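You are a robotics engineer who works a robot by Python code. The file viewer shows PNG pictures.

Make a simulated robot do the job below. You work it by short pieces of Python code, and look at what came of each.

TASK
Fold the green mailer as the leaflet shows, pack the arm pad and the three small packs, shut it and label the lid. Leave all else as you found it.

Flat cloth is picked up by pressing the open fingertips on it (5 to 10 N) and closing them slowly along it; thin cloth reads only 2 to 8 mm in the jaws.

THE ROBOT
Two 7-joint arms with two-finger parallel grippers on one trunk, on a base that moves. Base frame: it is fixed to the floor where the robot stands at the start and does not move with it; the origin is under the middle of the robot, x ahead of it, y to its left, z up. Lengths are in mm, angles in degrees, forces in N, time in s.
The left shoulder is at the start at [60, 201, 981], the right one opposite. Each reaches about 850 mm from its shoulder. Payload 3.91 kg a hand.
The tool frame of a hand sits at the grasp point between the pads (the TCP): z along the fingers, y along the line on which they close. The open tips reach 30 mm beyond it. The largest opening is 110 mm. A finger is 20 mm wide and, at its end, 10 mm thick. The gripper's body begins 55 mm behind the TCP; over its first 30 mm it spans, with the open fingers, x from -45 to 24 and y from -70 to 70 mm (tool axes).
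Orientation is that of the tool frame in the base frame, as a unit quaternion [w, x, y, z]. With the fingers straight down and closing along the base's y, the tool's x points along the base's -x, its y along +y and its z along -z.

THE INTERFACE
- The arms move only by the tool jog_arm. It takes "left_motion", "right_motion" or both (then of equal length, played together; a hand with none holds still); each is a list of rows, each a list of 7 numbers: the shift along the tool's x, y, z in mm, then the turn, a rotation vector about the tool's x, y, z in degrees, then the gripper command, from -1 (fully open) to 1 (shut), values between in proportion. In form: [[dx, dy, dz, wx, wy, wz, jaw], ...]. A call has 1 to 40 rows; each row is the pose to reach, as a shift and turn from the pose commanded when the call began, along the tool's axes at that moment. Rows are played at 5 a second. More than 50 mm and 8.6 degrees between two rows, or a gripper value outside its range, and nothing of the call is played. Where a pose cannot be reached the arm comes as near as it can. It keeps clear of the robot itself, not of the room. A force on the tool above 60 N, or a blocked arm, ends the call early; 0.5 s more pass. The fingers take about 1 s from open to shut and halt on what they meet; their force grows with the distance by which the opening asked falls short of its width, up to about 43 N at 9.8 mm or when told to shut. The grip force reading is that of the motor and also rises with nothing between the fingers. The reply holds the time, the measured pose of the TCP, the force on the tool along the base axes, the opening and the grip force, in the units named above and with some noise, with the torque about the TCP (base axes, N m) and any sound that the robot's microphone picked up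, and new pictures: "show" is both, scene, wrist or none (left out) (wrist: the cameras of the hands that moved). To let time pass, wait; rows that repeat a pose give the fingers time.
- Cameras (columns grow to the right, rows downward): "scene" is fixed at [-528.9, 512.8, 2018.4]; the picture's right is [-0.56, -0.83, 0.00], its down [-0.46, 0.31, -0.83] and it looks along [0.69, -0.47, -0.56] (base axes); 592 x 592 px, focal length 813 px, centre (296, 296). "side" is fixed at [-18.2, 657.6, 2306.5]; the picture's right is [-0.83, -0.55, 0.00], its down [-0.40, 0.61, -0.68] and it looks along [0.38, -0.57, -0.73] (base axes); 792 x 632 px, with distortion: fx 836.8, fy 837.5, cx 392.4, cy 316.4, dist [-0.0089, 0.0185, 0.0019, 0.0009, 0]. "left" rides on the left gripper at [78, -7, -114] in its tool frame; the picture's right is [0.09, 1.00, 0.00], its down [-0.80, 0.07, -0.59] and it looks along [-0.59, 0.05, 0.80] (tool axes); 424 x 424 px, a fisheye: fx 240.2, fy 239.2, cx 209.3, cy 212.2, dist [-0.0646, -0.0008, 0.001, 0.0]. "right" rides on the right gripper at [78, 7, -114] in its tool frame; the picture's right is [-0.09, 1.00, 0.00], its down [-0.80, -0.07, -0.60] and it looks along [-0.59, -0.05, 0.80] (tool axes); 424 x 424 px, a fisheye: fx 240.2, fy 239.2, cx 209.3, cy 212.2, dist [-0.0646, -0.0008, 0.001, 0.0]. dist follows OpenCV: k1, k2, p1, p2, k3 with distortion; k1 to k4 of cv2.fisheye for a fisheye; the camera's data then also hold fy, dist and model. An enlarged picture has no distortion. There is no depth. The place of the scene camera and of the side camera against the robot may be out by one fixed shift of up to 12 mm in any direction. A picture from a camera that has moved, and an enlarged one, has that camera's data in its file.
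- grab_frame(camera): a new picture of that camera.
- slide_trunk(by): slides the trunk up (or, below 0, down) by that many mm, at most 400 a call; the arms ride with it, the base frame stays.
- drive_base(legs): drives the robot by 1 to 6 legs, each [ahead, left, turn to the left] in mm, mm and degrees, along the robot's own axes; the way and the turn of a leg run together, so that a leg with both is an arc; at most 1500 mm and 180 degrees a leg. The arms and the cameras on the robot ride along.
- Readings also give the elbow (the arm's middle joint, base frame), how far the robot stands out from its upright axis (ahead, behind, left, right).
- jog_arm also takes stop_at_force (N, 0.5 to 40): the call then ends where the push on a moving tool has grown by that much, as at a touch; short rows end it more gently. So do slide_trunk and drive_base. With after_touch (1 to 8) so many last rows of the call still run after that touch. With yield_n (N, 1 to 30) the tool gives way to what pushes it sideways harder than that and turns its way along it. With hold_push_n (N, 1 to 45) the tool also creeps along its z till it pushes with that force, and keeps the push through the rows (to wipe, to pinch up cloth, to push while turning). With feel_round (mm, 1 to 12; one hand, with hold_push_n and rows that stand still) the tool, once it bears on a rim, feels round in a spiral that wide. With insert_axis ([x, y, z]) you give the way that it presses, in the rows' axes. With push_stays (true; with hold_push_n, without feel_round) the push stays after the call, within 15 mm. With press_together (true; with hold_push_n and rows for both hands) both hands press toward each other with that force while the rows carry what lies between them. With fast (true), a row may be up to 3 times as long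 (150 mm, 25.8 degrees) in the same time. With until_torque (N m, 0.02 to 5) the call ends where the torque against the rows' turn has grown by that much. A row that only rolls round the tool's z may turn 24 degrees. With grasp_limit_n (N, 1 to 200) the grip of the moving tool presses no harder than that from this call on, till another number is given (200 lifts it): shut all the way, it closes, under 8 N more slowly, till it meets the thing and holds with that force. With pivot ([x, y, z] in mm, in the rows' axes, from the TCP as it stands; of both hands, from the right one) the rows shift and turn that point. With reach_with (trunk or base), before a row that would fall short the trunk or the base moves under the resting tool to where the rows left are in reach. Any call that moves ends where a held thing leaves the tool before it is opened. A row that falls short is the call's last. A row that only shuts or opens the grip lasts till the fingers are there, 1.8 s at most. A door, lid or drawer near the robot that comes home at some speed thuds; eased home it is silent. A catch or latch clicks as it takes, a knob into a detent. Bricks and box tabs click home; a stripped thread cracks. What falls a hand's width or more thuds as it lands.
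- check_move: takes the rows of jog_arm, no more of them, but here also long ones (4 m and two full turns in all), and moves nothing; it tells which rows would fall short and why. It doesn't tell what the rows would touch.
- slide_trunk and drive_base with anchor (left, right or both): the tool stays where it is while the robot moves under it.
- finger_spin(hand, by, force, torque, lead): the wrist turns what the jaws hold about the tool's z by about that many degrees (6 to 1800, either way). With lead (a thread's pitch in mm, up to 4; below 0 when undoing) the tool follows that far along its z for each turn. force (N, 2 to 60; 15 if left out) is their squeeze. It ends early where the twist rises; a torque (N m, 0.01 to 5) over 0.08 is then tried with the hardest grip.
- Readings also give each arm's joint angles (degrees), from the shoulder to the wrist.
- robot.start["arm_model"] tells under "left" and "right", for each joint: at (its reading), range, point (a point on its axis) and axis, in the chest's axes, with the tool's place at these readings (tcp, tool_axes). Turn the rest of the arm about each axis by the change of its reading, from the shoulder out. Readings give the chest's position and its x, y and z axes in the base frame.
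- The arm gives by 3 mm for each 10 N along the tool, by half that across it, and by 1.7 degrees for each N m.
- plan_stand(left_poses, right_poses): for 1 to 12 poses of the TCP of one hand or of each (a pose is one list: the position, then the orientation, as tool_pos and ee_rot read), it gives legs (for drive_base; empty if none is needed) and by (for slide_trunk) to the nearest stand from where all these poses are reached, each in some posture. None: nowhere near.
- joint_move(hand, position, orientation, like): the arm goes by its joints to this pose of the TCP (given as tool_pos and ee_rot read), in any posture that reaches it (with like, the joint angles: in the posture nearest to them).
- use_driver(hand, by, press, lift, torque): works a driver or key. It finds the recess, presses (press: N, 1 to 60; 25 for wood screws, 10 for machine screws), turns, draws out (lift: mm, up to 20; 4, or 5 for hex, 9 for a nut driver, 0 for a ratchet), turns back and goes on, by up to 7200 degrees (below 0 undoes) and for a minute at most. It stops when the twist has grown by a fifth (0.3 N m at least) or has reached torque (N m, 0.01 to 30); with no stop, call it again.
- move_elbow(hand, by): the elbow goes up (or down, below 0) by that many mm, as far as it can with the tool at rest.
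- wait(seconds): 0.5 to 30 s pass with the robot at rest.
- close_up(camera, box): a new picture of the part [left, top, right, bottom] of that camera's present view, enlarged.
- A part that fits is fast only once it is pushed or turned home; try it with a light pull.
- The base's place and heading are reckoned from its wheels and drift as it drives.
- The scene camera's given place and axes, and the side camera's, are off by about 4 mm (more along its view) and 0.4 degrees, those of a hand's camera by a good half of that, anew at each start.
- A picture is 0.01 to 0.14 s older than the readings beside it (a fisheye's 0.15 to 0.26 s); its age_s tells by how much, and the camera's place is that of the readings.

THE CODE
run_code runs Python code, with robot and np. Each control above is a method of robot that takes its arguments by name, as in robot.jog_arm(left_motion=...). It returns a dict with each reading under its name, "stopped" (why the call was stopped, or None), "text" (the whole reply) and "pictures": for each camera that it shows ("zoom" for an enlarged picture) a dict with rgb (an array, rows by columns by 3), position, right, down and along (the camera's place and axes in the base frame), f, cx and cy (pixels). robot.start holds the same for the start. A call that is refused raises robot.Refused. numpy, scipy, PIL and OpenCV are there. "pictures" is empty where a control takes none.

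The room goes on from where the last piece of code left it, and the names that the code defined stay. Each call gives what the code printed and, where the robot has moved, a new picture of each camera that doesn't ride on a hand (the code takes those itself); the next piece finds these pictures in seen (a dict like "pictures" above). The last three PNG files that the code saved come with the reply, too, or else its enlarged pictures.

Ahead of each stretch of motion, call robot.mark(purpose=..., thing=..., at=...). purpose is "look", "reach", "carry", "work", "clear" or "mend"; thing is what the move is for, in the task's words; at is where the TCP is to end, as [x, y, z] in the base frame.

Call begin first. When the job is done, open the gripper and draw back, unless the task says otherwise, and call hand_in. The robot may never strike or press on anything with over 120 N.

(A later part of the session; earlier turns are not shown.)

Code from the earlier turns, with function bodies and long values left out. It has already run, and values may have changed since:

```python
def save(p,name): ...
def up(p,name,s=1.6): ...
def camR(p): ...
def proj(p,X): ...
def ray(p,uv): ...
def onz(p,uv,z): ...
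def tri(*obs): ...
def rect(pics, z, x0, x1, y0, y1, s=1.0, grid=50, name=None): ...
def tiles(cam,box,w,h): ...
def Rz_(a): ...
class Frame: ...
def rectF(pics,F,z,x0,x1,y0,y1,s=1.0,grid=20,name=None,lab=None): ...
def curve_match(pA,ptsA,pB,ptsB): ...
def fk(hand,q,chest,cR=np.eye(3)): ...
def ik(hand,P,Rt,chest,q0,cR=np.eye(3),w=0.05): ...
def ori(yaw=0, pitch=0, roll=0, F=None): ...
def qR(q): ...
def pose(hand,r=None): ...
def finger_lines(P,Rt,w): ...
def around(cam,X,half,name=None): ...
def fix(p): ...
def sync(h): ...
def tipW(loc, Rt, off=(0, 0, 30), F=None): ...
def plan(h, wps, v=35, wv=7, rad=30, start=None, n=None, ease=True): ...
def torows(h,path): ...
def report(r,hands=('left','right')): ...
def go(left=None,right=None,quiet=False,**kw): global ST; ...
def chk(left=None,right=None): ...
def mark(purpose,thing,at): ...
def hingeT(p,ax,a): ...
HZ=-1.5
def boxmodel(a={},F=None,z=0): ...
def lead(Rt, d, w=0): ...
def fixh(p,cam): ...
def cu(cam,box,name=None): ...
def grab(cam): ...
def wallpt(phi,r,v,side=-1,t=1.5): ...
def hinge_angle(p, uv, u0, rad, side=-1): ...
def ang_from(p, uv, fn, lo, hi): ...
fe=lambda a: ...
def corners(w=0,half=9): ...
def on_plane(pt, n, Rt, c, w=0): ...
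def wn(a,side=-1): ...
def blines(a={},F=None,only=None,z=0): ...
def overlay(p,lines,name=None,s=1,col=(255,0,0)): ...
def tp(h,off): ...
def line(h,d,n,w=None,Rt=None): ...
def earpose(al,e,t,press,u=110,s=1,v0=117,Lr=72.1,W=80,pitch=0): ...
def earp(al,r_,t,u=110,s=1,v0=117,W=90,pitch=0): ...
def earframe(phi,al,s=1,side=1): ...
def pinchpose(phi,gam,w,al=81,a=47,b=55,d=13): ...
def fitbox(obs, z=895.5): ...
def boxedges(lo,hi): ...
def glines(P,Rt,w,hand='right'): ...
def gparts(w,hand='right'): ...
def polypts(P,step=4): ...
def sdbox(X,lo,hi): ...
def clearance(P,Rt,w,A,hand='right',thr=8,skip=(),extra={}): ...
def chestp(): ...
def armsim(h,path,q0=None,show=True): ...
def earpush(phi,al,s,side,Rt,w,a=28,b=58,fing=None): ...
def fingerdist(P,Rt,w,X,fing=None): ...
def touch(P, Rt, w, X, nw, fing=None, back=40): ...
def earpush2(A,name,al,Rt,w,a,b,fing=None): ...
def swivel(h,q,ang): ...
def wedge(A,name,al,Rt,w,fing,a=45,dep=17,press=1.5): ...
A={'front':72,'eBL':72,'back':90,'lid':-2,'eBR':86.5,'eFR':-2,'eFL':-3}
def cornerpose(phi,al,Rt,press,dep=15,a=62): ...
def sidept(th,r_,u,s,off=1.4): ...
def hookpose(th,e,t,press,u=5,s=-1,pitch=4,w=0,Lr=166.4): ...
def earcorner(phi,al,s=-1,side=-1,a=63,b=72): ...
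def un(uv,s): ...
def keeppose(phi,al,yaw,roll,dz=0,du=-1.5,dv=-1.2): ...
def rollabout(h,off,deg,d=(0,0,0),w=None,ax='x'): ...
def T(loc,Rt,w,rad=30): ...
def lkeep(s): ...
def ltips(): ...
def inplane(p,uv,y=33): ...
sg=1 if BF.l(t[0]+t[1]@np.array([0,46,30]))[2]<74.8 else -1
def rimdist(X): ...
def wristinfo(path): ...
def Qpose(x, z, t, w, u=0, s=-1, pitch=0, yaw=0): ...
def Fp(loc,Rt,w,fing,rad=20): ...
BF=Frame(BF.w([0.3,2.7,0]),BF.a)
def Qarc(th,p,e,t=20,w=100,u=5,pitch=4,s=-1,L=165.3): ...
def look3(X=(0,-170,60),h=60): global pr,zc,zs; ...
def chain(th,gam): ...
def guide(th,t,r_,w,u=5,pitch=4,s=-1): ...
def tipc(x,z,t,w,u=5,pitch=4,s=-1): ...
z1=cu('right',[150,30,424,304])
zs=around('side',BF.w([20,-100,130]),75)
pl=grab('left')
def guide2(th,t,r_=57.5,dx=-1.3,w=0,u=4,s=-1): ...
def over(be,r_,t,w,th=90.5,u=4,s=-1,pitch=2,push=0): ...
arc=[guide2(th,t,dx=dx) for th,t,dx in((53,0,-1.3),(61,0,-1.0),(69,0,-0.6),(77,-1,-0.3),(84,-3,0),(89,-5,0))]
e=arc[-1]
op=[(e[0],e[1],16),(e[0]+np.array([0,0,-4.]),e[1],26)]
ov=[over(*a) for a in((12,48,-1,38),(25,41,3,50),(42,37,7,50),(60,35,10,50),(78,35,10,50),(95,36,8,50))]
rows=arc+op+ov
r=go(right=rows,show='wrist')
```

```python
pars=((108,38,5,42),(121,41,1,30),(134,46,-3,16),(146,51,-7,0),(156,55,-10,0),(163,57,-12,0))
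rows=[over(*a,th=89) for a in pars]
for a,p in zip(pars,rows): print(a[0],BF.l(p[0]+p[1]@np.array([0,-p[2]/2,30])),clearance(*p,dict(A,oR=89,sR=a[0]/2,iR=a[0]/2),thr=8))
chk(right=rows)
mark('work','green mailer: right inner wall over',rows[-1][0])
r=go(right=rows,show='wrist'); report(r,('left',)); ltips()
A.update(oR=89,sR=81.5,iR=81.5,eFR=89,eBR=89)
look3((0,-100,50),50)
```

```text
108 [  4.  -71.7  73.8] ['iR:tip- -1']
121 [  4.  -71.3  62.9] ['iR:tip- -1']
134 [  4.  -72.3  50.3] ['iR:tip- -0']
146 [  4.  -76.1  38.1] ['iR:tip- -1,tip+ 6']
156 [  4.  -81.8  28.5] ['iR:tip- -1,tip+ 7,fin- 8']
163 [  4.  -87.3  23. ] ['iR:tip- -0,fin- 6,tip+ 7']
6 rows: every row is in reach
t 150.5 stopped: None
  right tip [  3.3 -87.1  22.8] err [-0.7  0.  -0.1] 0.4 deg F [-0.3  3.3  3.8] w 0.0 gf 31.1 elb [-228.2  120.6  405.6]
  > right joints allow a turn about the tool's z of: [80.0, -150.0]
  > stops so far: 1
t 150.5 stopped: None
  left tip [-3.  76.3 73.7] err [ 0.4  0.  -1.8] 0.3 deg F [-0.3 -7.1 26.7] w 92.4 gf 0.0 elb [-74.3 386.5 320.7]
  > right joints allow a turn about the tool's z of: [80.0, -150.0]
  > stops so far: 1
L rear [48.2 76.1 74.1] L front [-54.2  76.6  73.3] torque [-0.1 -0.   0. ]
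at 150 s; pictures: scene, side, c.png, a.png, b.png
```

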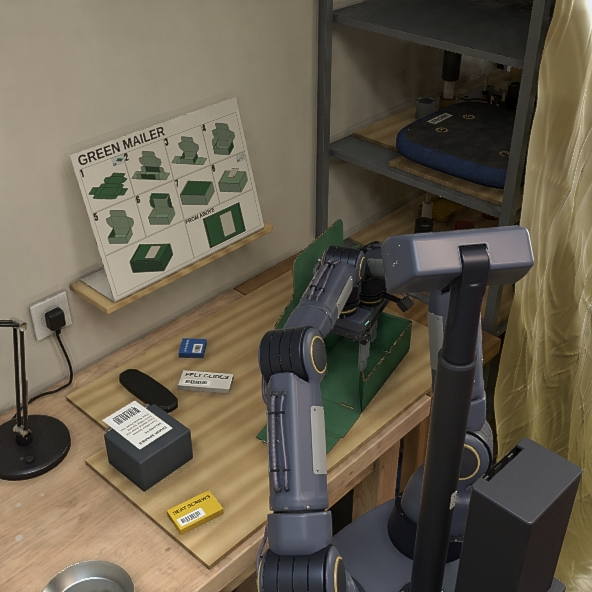

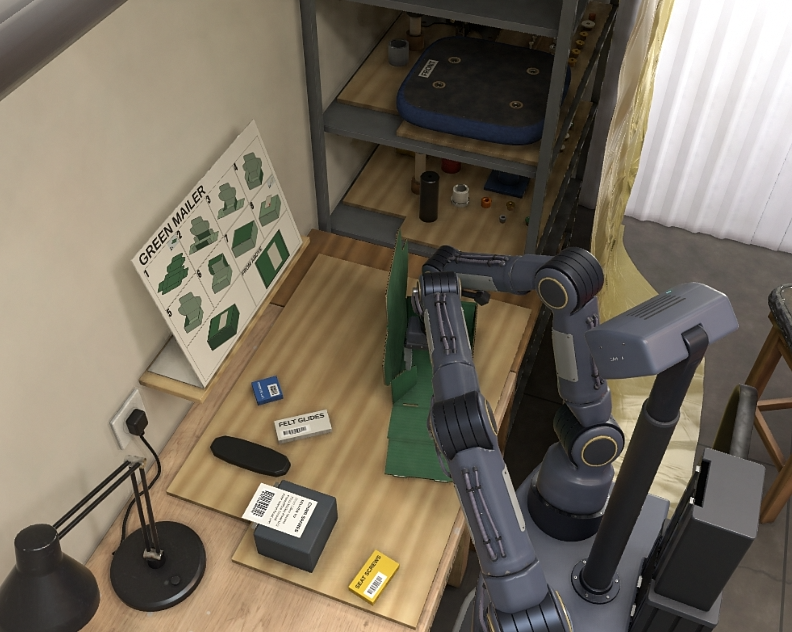

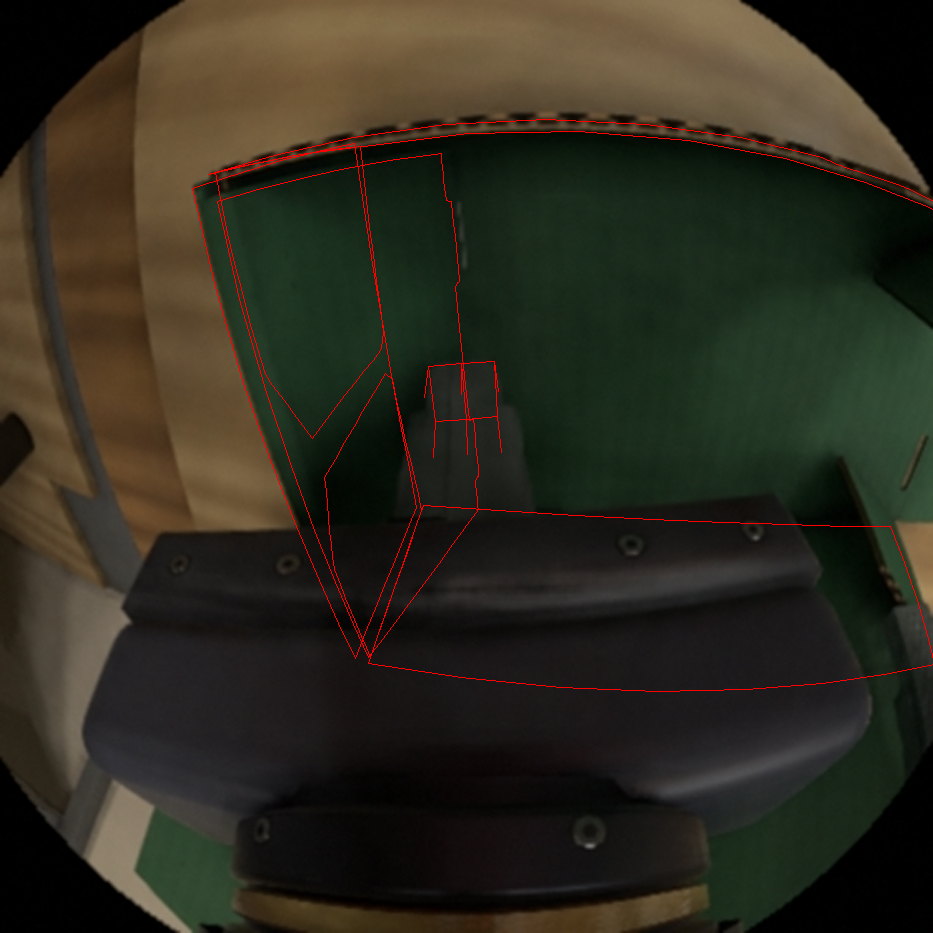

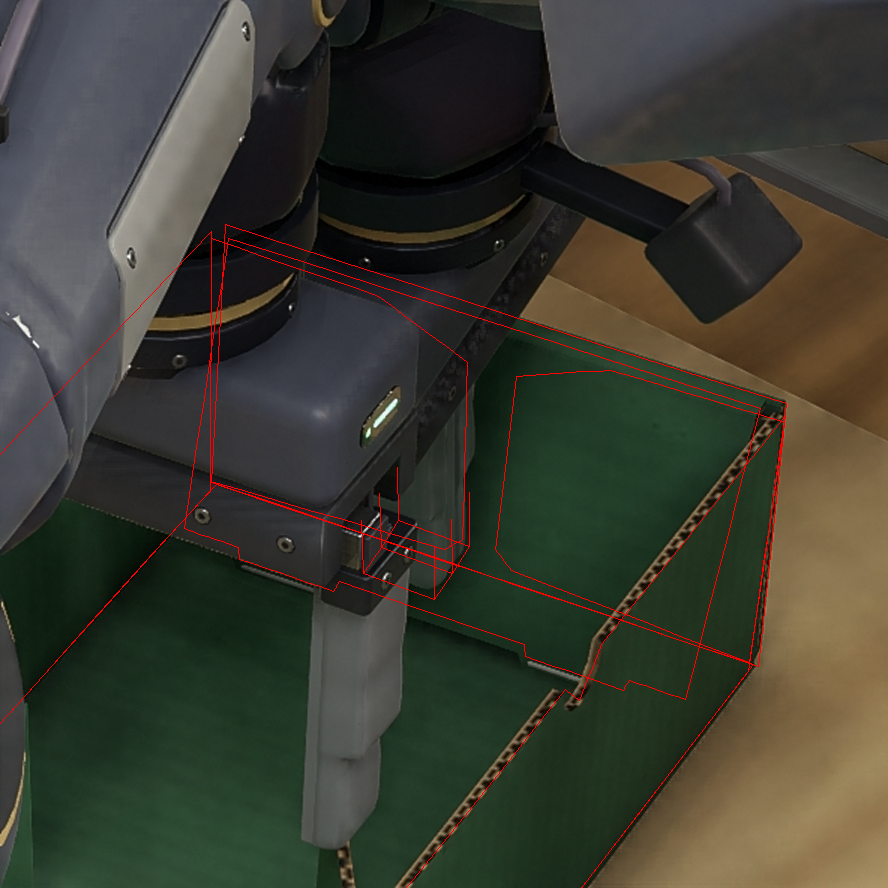

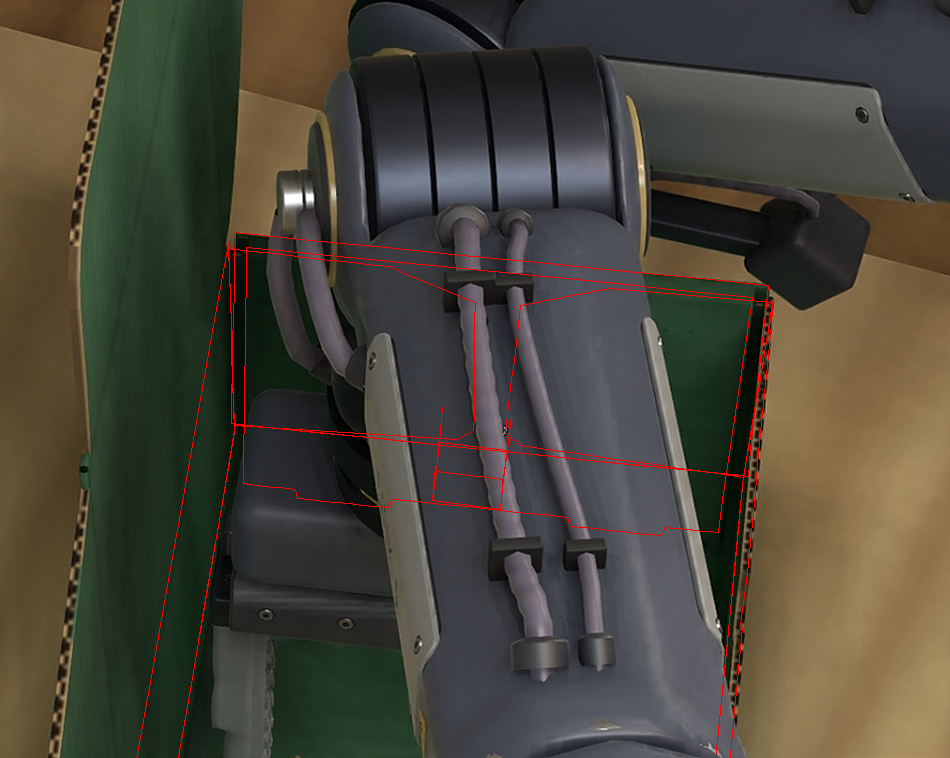

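```python
rows=[Qpose(x,z,-12,0,u=4,pitch=2) for x,z in((92,21.5),(97,20.5),(101,19.5),(104,18),(106,16.5))]
mark('work','green mailer: right tabs into their slots',rows[-1][0])
r=go(right=rows,show='wrist'); report(r,('left',)); ltips()
A.update(oR=90,sR=90,iR=90,eFR=90,eBR=90)
look3((0,-100,50),45)
```

```text
t 151.7 stopped: None
  right tip [  3.4 -91.4  21.8] err [-0.4 13.8  5.5] 1.8 deg F [-6.  30.4 17.9] w 0.0 gf 30.8 elb [-224.   116.   402.7]
  > right joints allow a turn about the tool's z of: [90.0, -150.0]
  > stops so far: 1
t 151.7 stopped: None
  left tip [-4.4 76.7 74. ] err [-1.1  0.7 -1.5] 0.7 deg F [  1.5 -13.6  27. ] w 92.1 gf 0.1 elb [-73.3 387.6 317.6]
  > right joints allow a turn about the tool's z of: [90.0, -150.0]
  > stops so far: 1
L rear [46.6 76.7 74.6] L front [-55.5  76.7  73.5] torque [-0.2  0.   0. ]
at 152 s; pictures: scene, side, c.png, a.png, b.png
```

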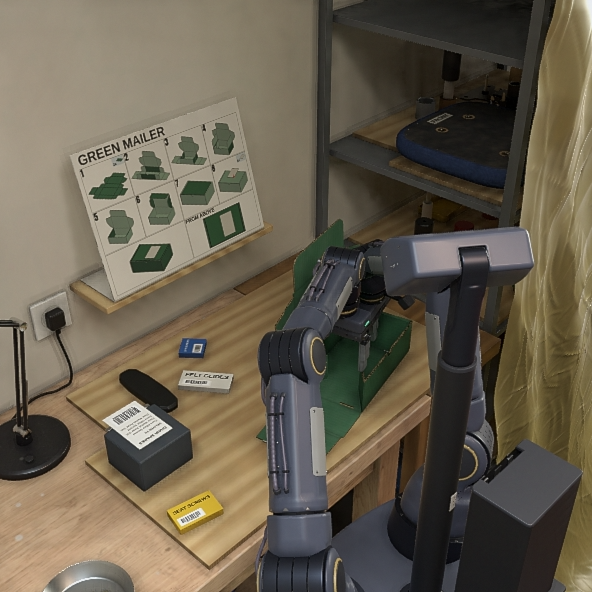

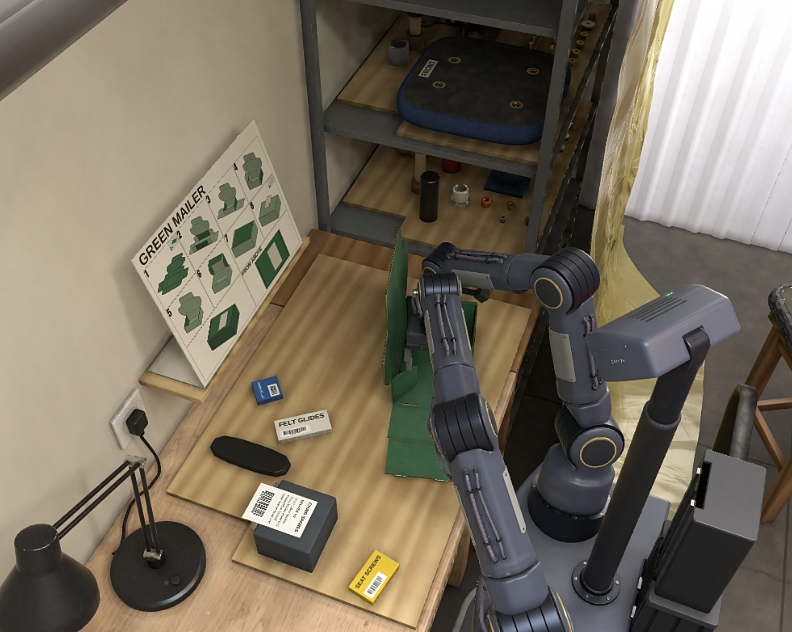

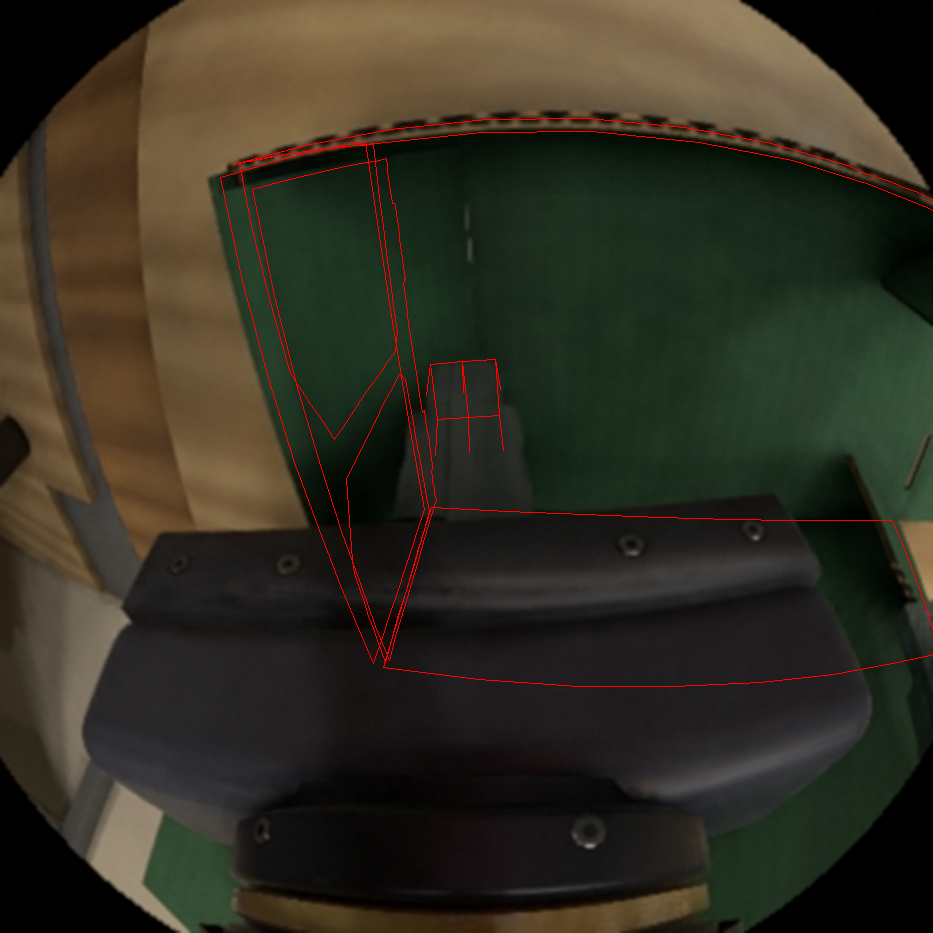

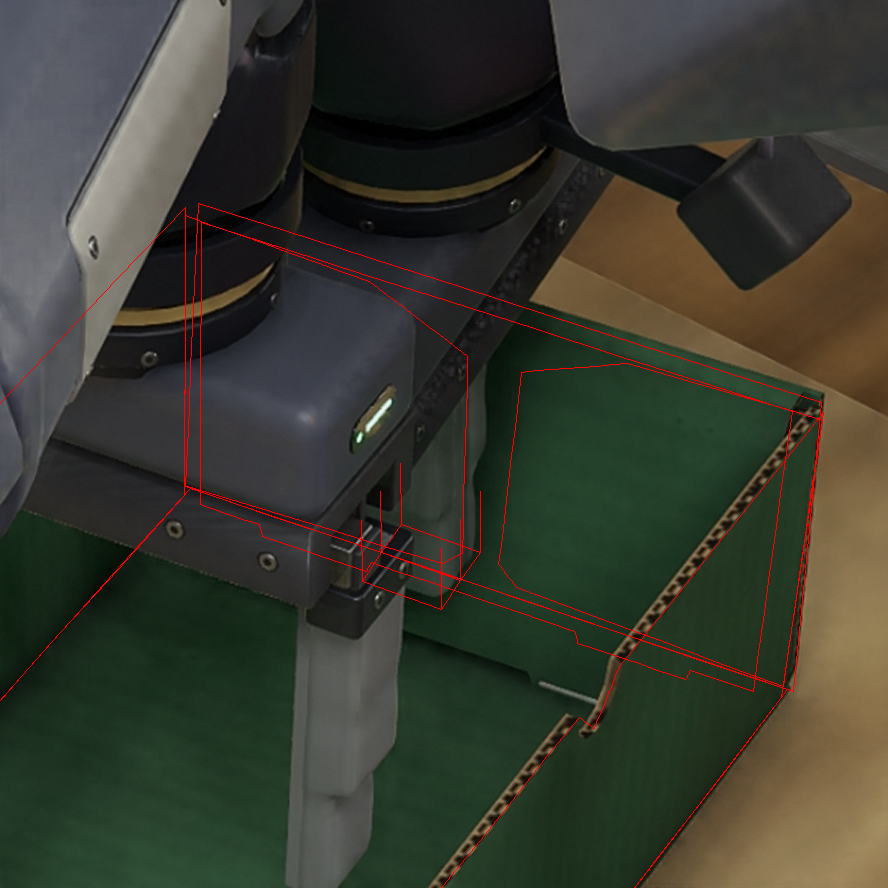

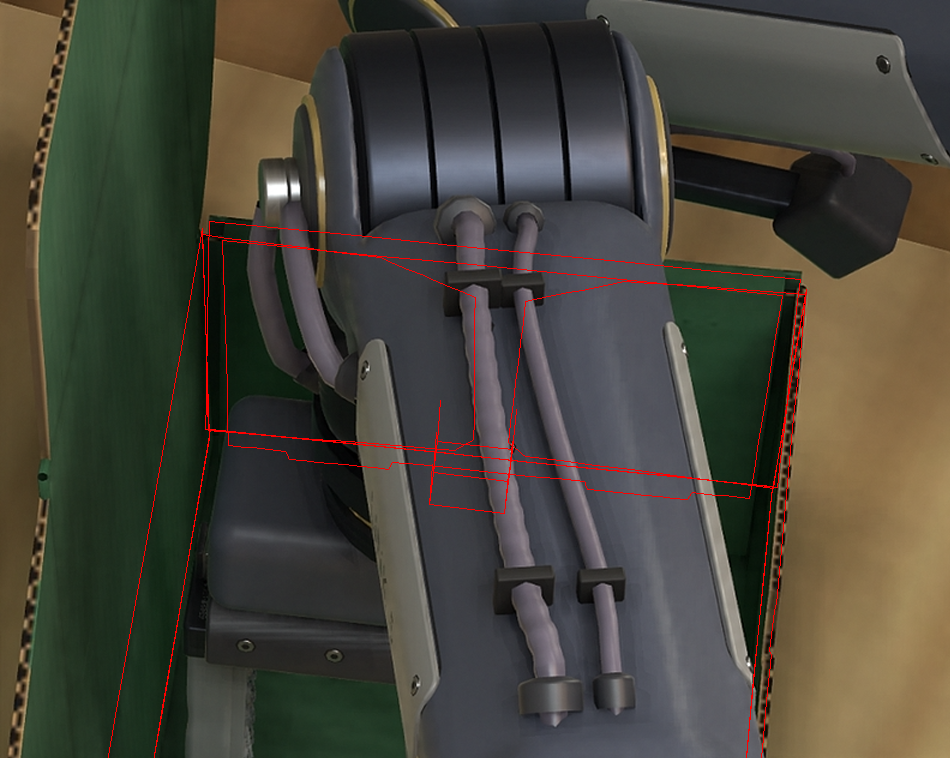

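```python
rows=[Qpose(x,z,-12,0,u=4,pitch=2) for x,z in((99,21),(98.5,25),(101,26.5),(104,27),(106,27))]
mark('work','green mailer: right tabs into their slots',rows[-1][0])
r=go(right=rows,show='wrist'); report(r,('left',)); ltips()
look3((0,-100,50),45)
```

```text
t 153.0 stopped: None
  right tip [  3.6 -98.1  26.3] err [-0.2  7.1 -0.5] 1.6 deg F [-0.9 19.5  2.3] w 0.0 gf 30.7 elb [-221.6  114.6  401.3]
  > right joints allow a turn about the tool's z of: [100.0, -150.0]
  > stops so far: 1
t 153.0 stopped: None
  left tip [-4.2 76.5 74.1] err [-0.7  0.3 -1.4] 0.4 deg F [ 0.6 -8.8 28.2] w 92.6 gf 0.0 elb [-73.3 387.6 317.6]
  > right joints allow a turn about the tool's z of: [100.0, -150.0]
  > stops so far: 1
L rear [47.1 76.6 74.5] L front [-55.5  76.3  73.7] torque [-0.2 -0.   0.1]
at 153 s; pictures: scene, side, c.png, a.png, b.png
```

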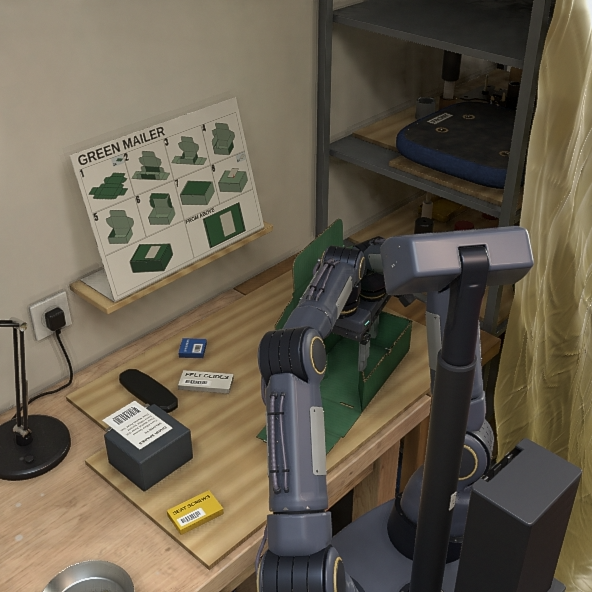

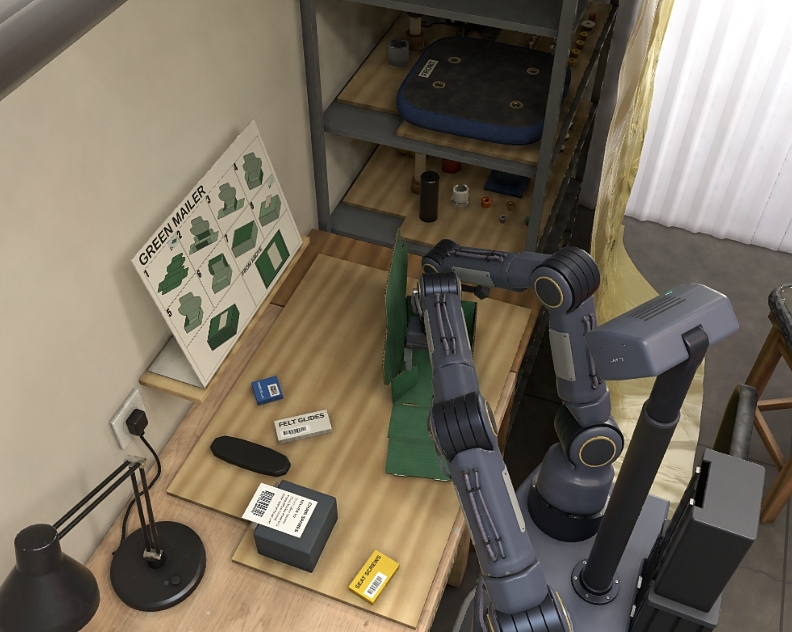

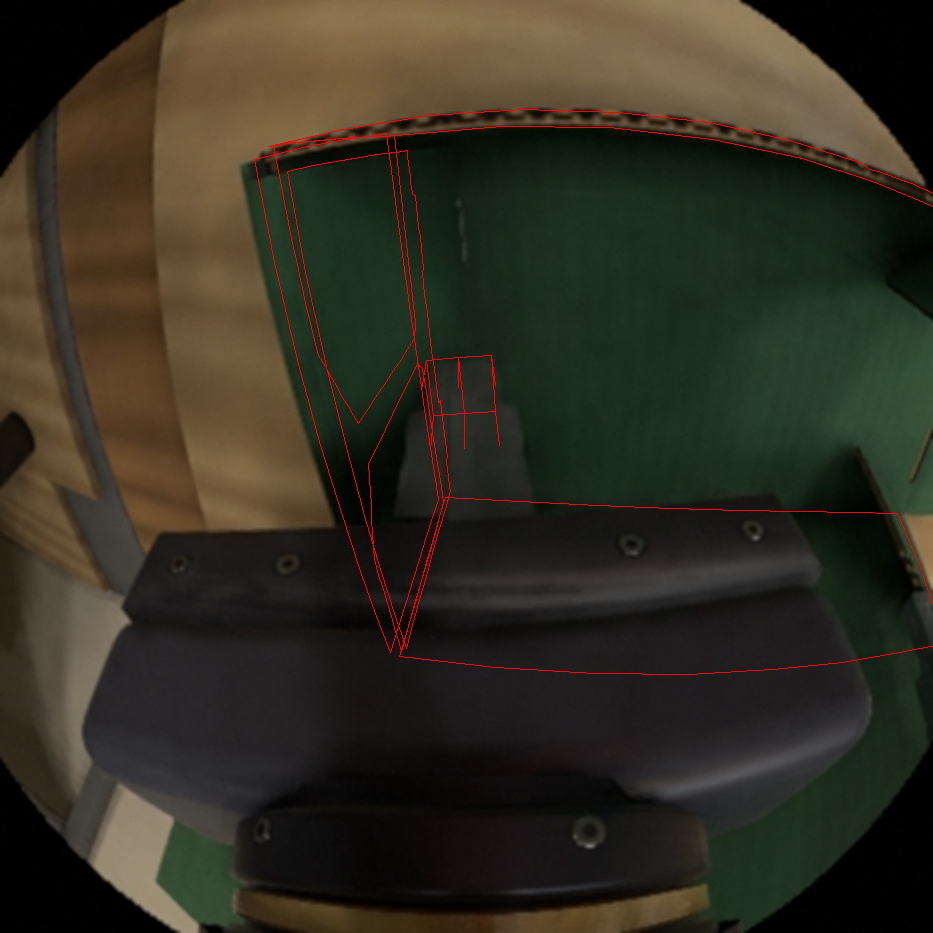

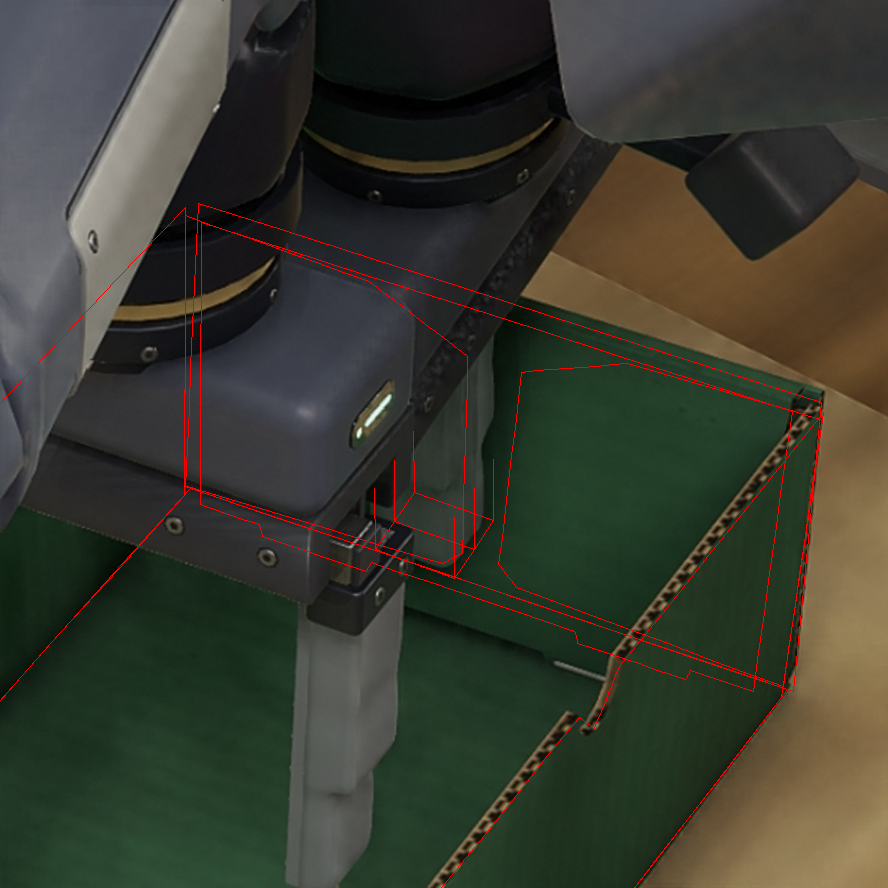

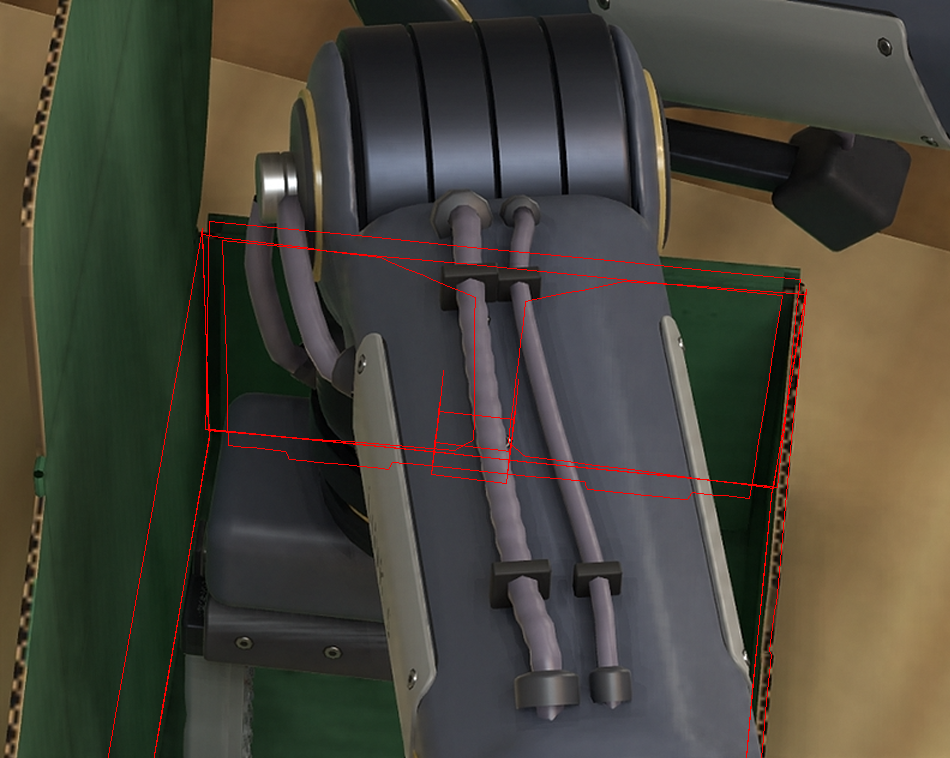

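```python
rows=[Qpose(x,z,-12.5,0,u=4,pitch=2) for x,z in((107,29),(109,30),(111,30.5),(113,30.5))]
mark('work','green mailer: right tabs into their slots',rows[-1][0])
r=go(right=rows,show='wrist'); report(r,('left',)); ltips()
look3((0,-100,50),45)
```

```text
t 154.4 stopped: None
  right tip [   4.3 -104.6   30. ] err [ 0.4  7.7 -0.4] 1.4 deg F [-0.  18.3  2. ] w 0.0 gf 30.7 elb [-221.4  114.   400.2]
  > right joints allow a turn about the tool's z of: [100.0, -150.0]
  > stops so far: 1
t 154.4 stopped: None
  left tip [-3. 76. 74.] err [ 0.4 -0.1 -1.5] 0.4 deg F [ 0.5 -9.4 30.2] w 92.5 gf 0.1 elb [-73.3 387.6 317.6]
  > right joints allow a turn about the tool's z of: [100.0, -150.0]
  > stops so far: 1
L rear [48.2 76.2 74.4] L front [-54.3  75.9  73.6] torque [-0.1 -0.1  0.1]
at 154 s; pictures: scene, side, c.png, a.png, b.png
```

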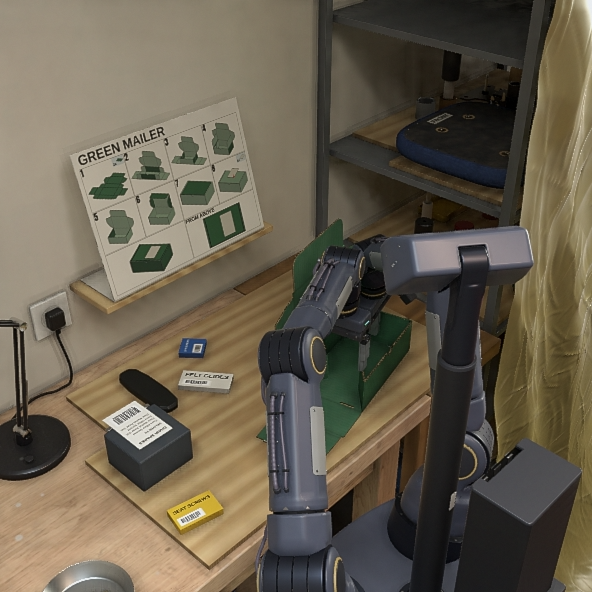

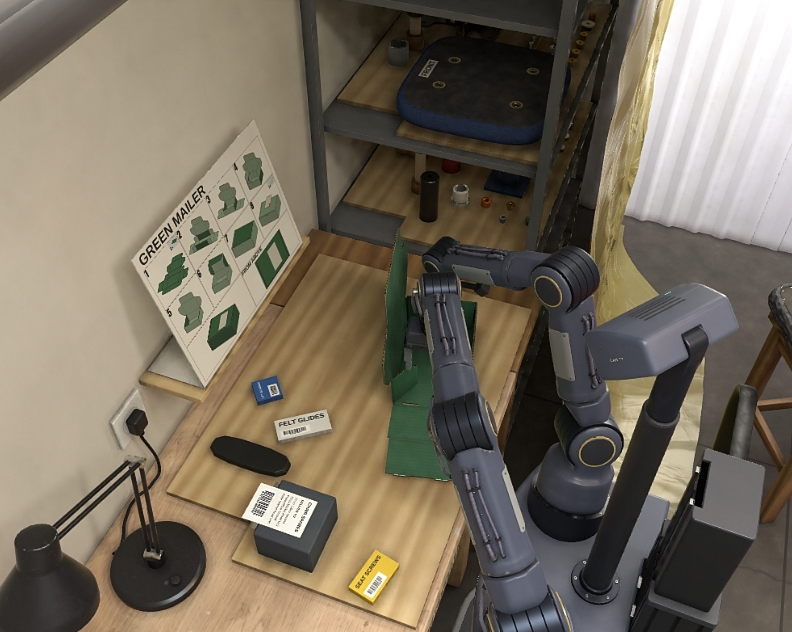

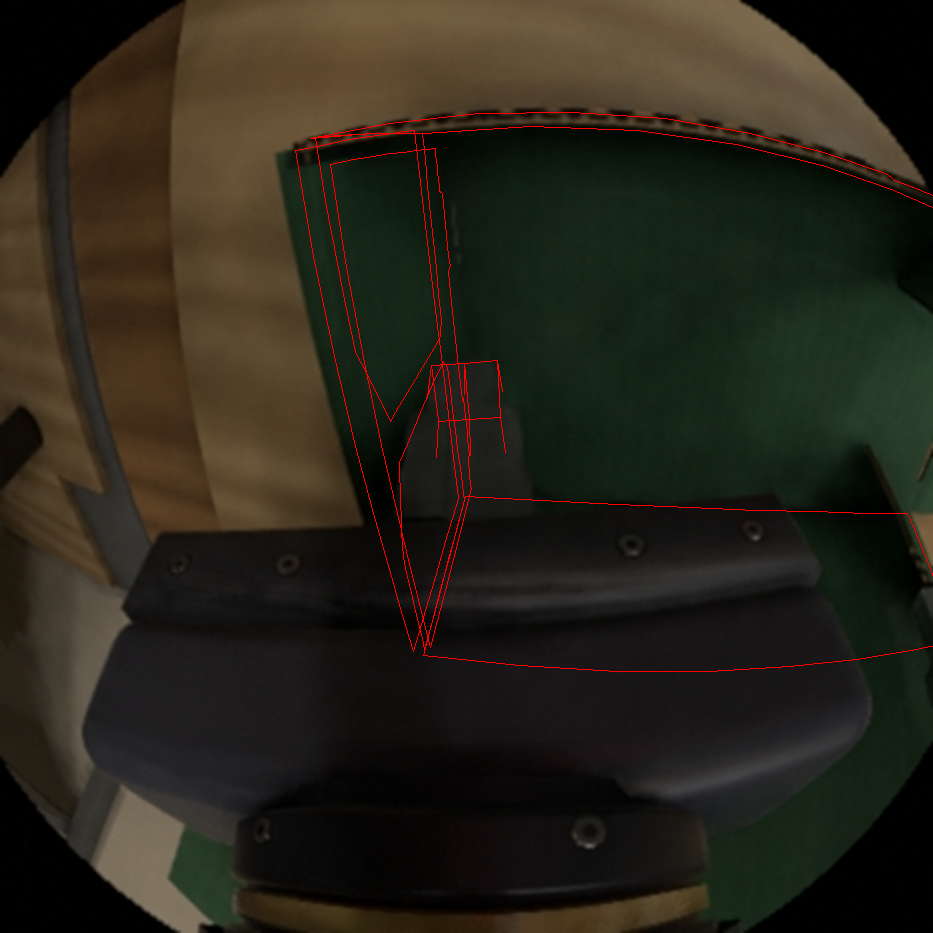

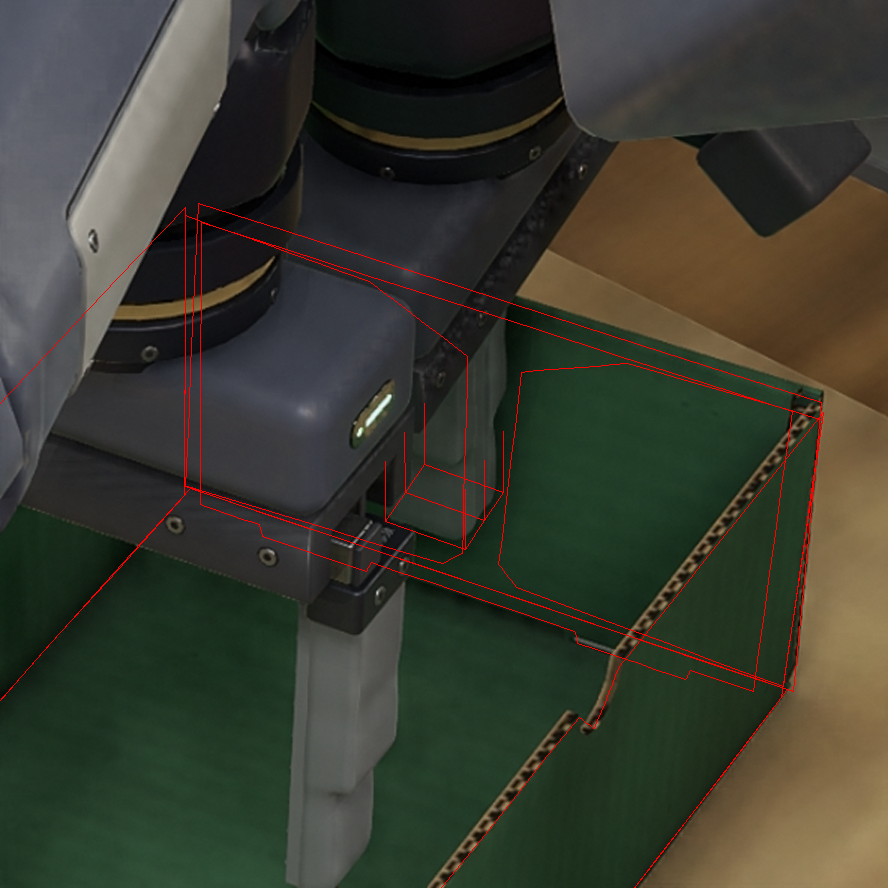

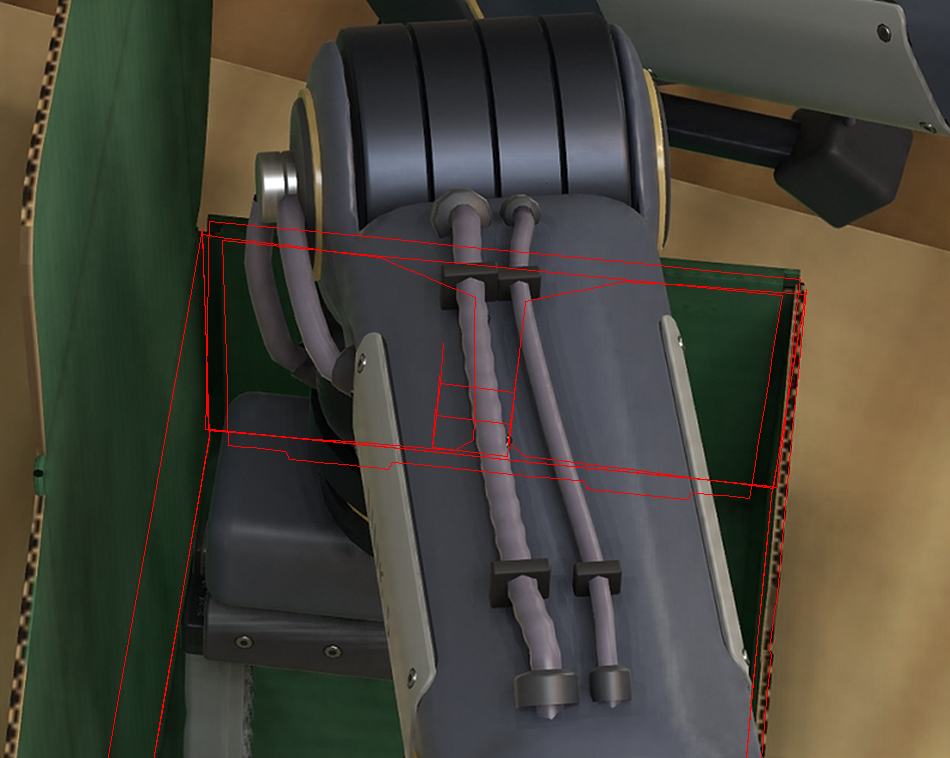

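```python
rows=[Qpose(x,z,-12.5,0,u=4,pitch=2) for x,z in((115,30.5),(117,30),(117,27.5),(116.5,25))]
mark('work','green mailer: right tabs into their slots',rows[-1][0])
r=go(right=rows,show='wrist'); report(r,('left',)); ltips()
look3((0,-100,50),45)
```

```text
t 155.4 stopped: None
  right tip [   4.1 -108.    30.4] err [0.2 8.  5.5] 1.1 deg F [-2.1 19.3 13.7] w 0.0 gf 30.5 elb [-219.4  114.3  399.9]
  > right joints allow a turn about the tool's z of: [100.0, -150.0]
  > heard: click, click
  > stops so far: 1
t 155.4 stopped: None
  left tip [-3.1 75.5 74.2] err [ 0.3 -0.5 -1.3] 0.6 deg F [  1.3 -12.7  27.9] w 92.0 gf 0.0 elb [-73.3 387.6 317.6]
  > right joints allow a turn about the tool's z of: [100.0, -150.0]
  > heard: click, click
  > stops so far: 1
L rear [47.9 75.5 74.6] L front [-54.1  75.5  73.8] torque [-0.3  0.1  0. ]
at 155 s; pictures: scene, side, c.png, a.png, b.png
```

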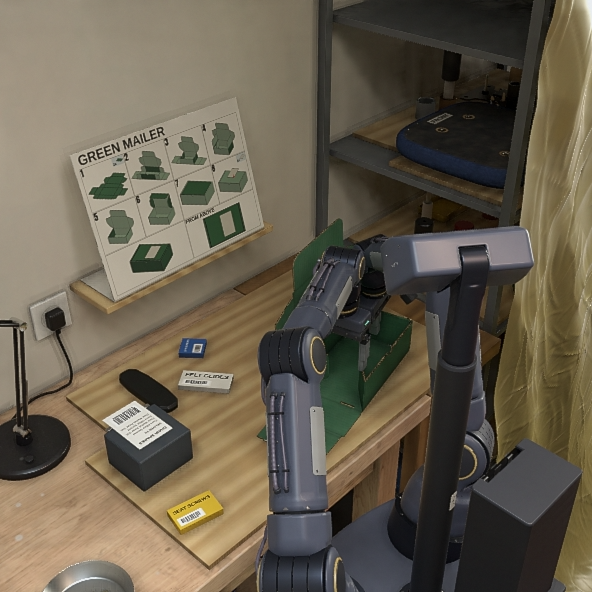

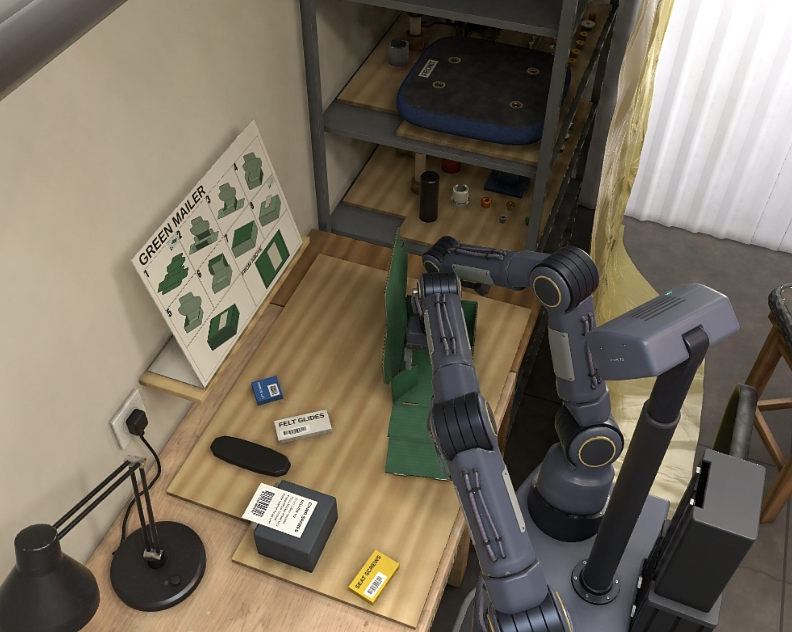

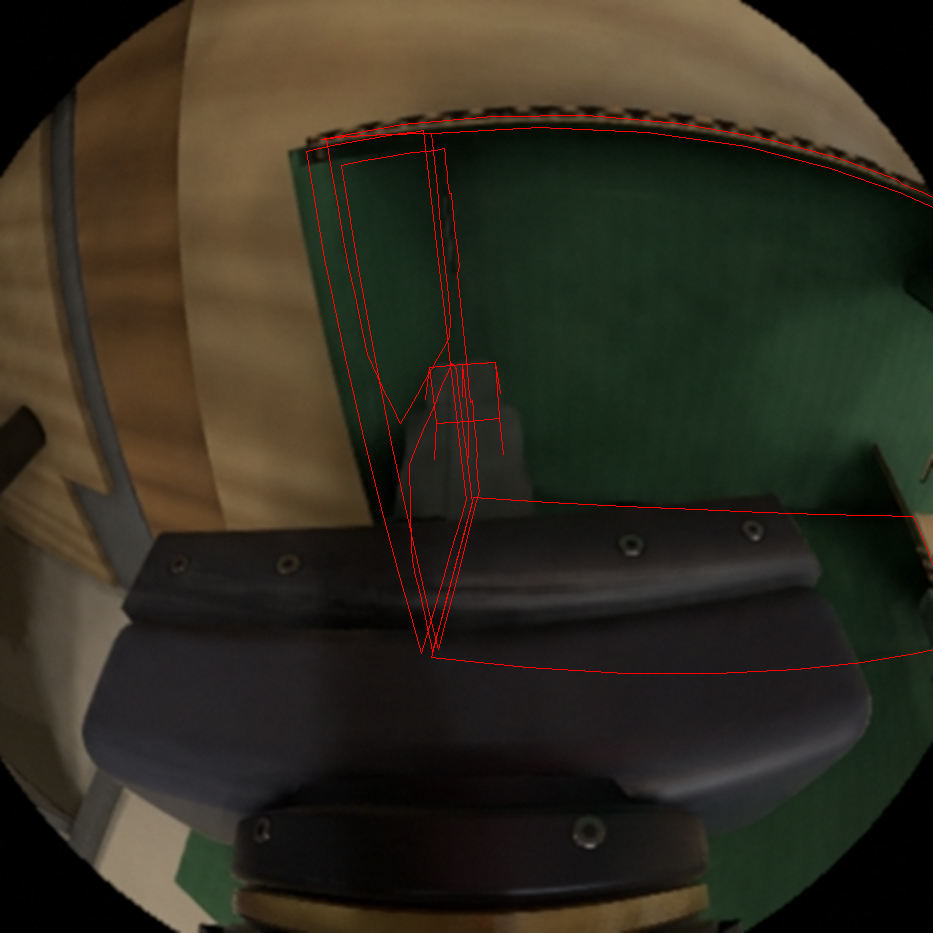

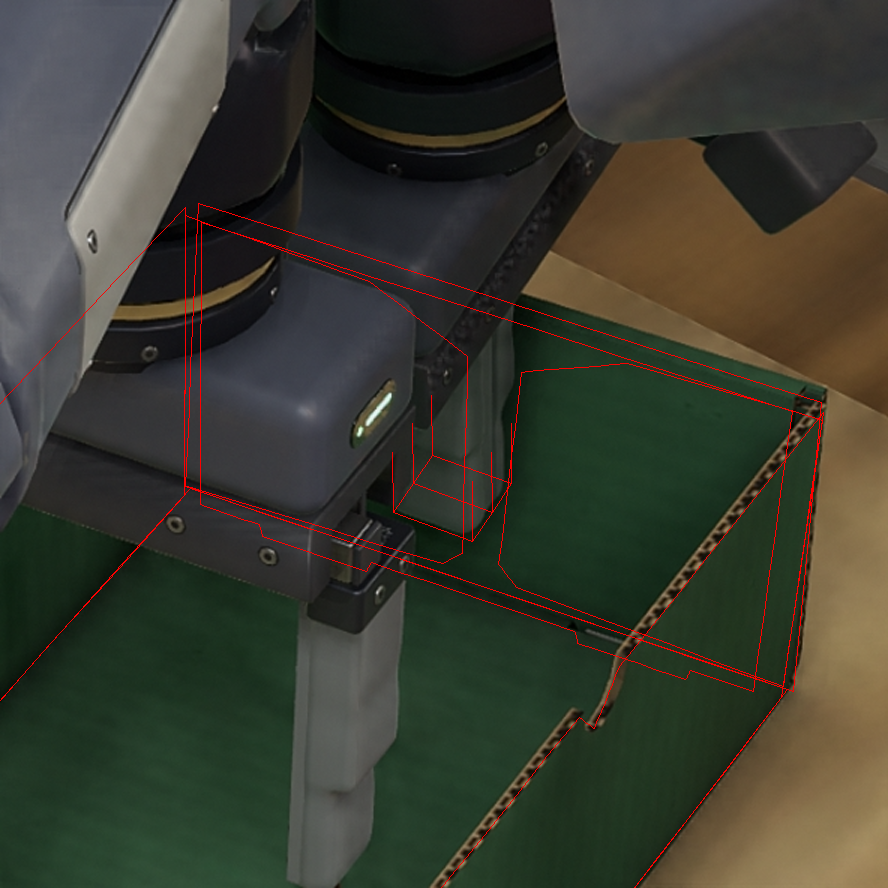

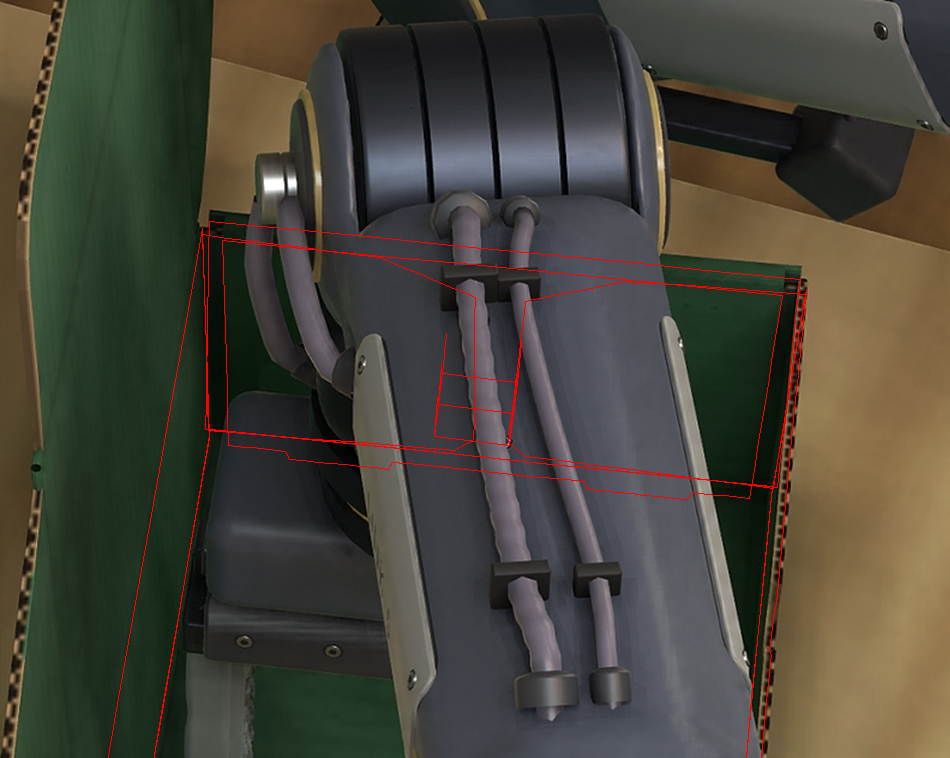

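```python
zs=cu('side',[190,360,430,620],'a.png'); zc=cu('scene',[90,325,270,545],'b.png')
W=Frame([0,0,0],0)
rectF([zs],W,892.5,300,900,-220,260,s=1.7,grid=50,name='c.png')
```

```text
at 155 s; pictures: a.png, b.png, c.png
```

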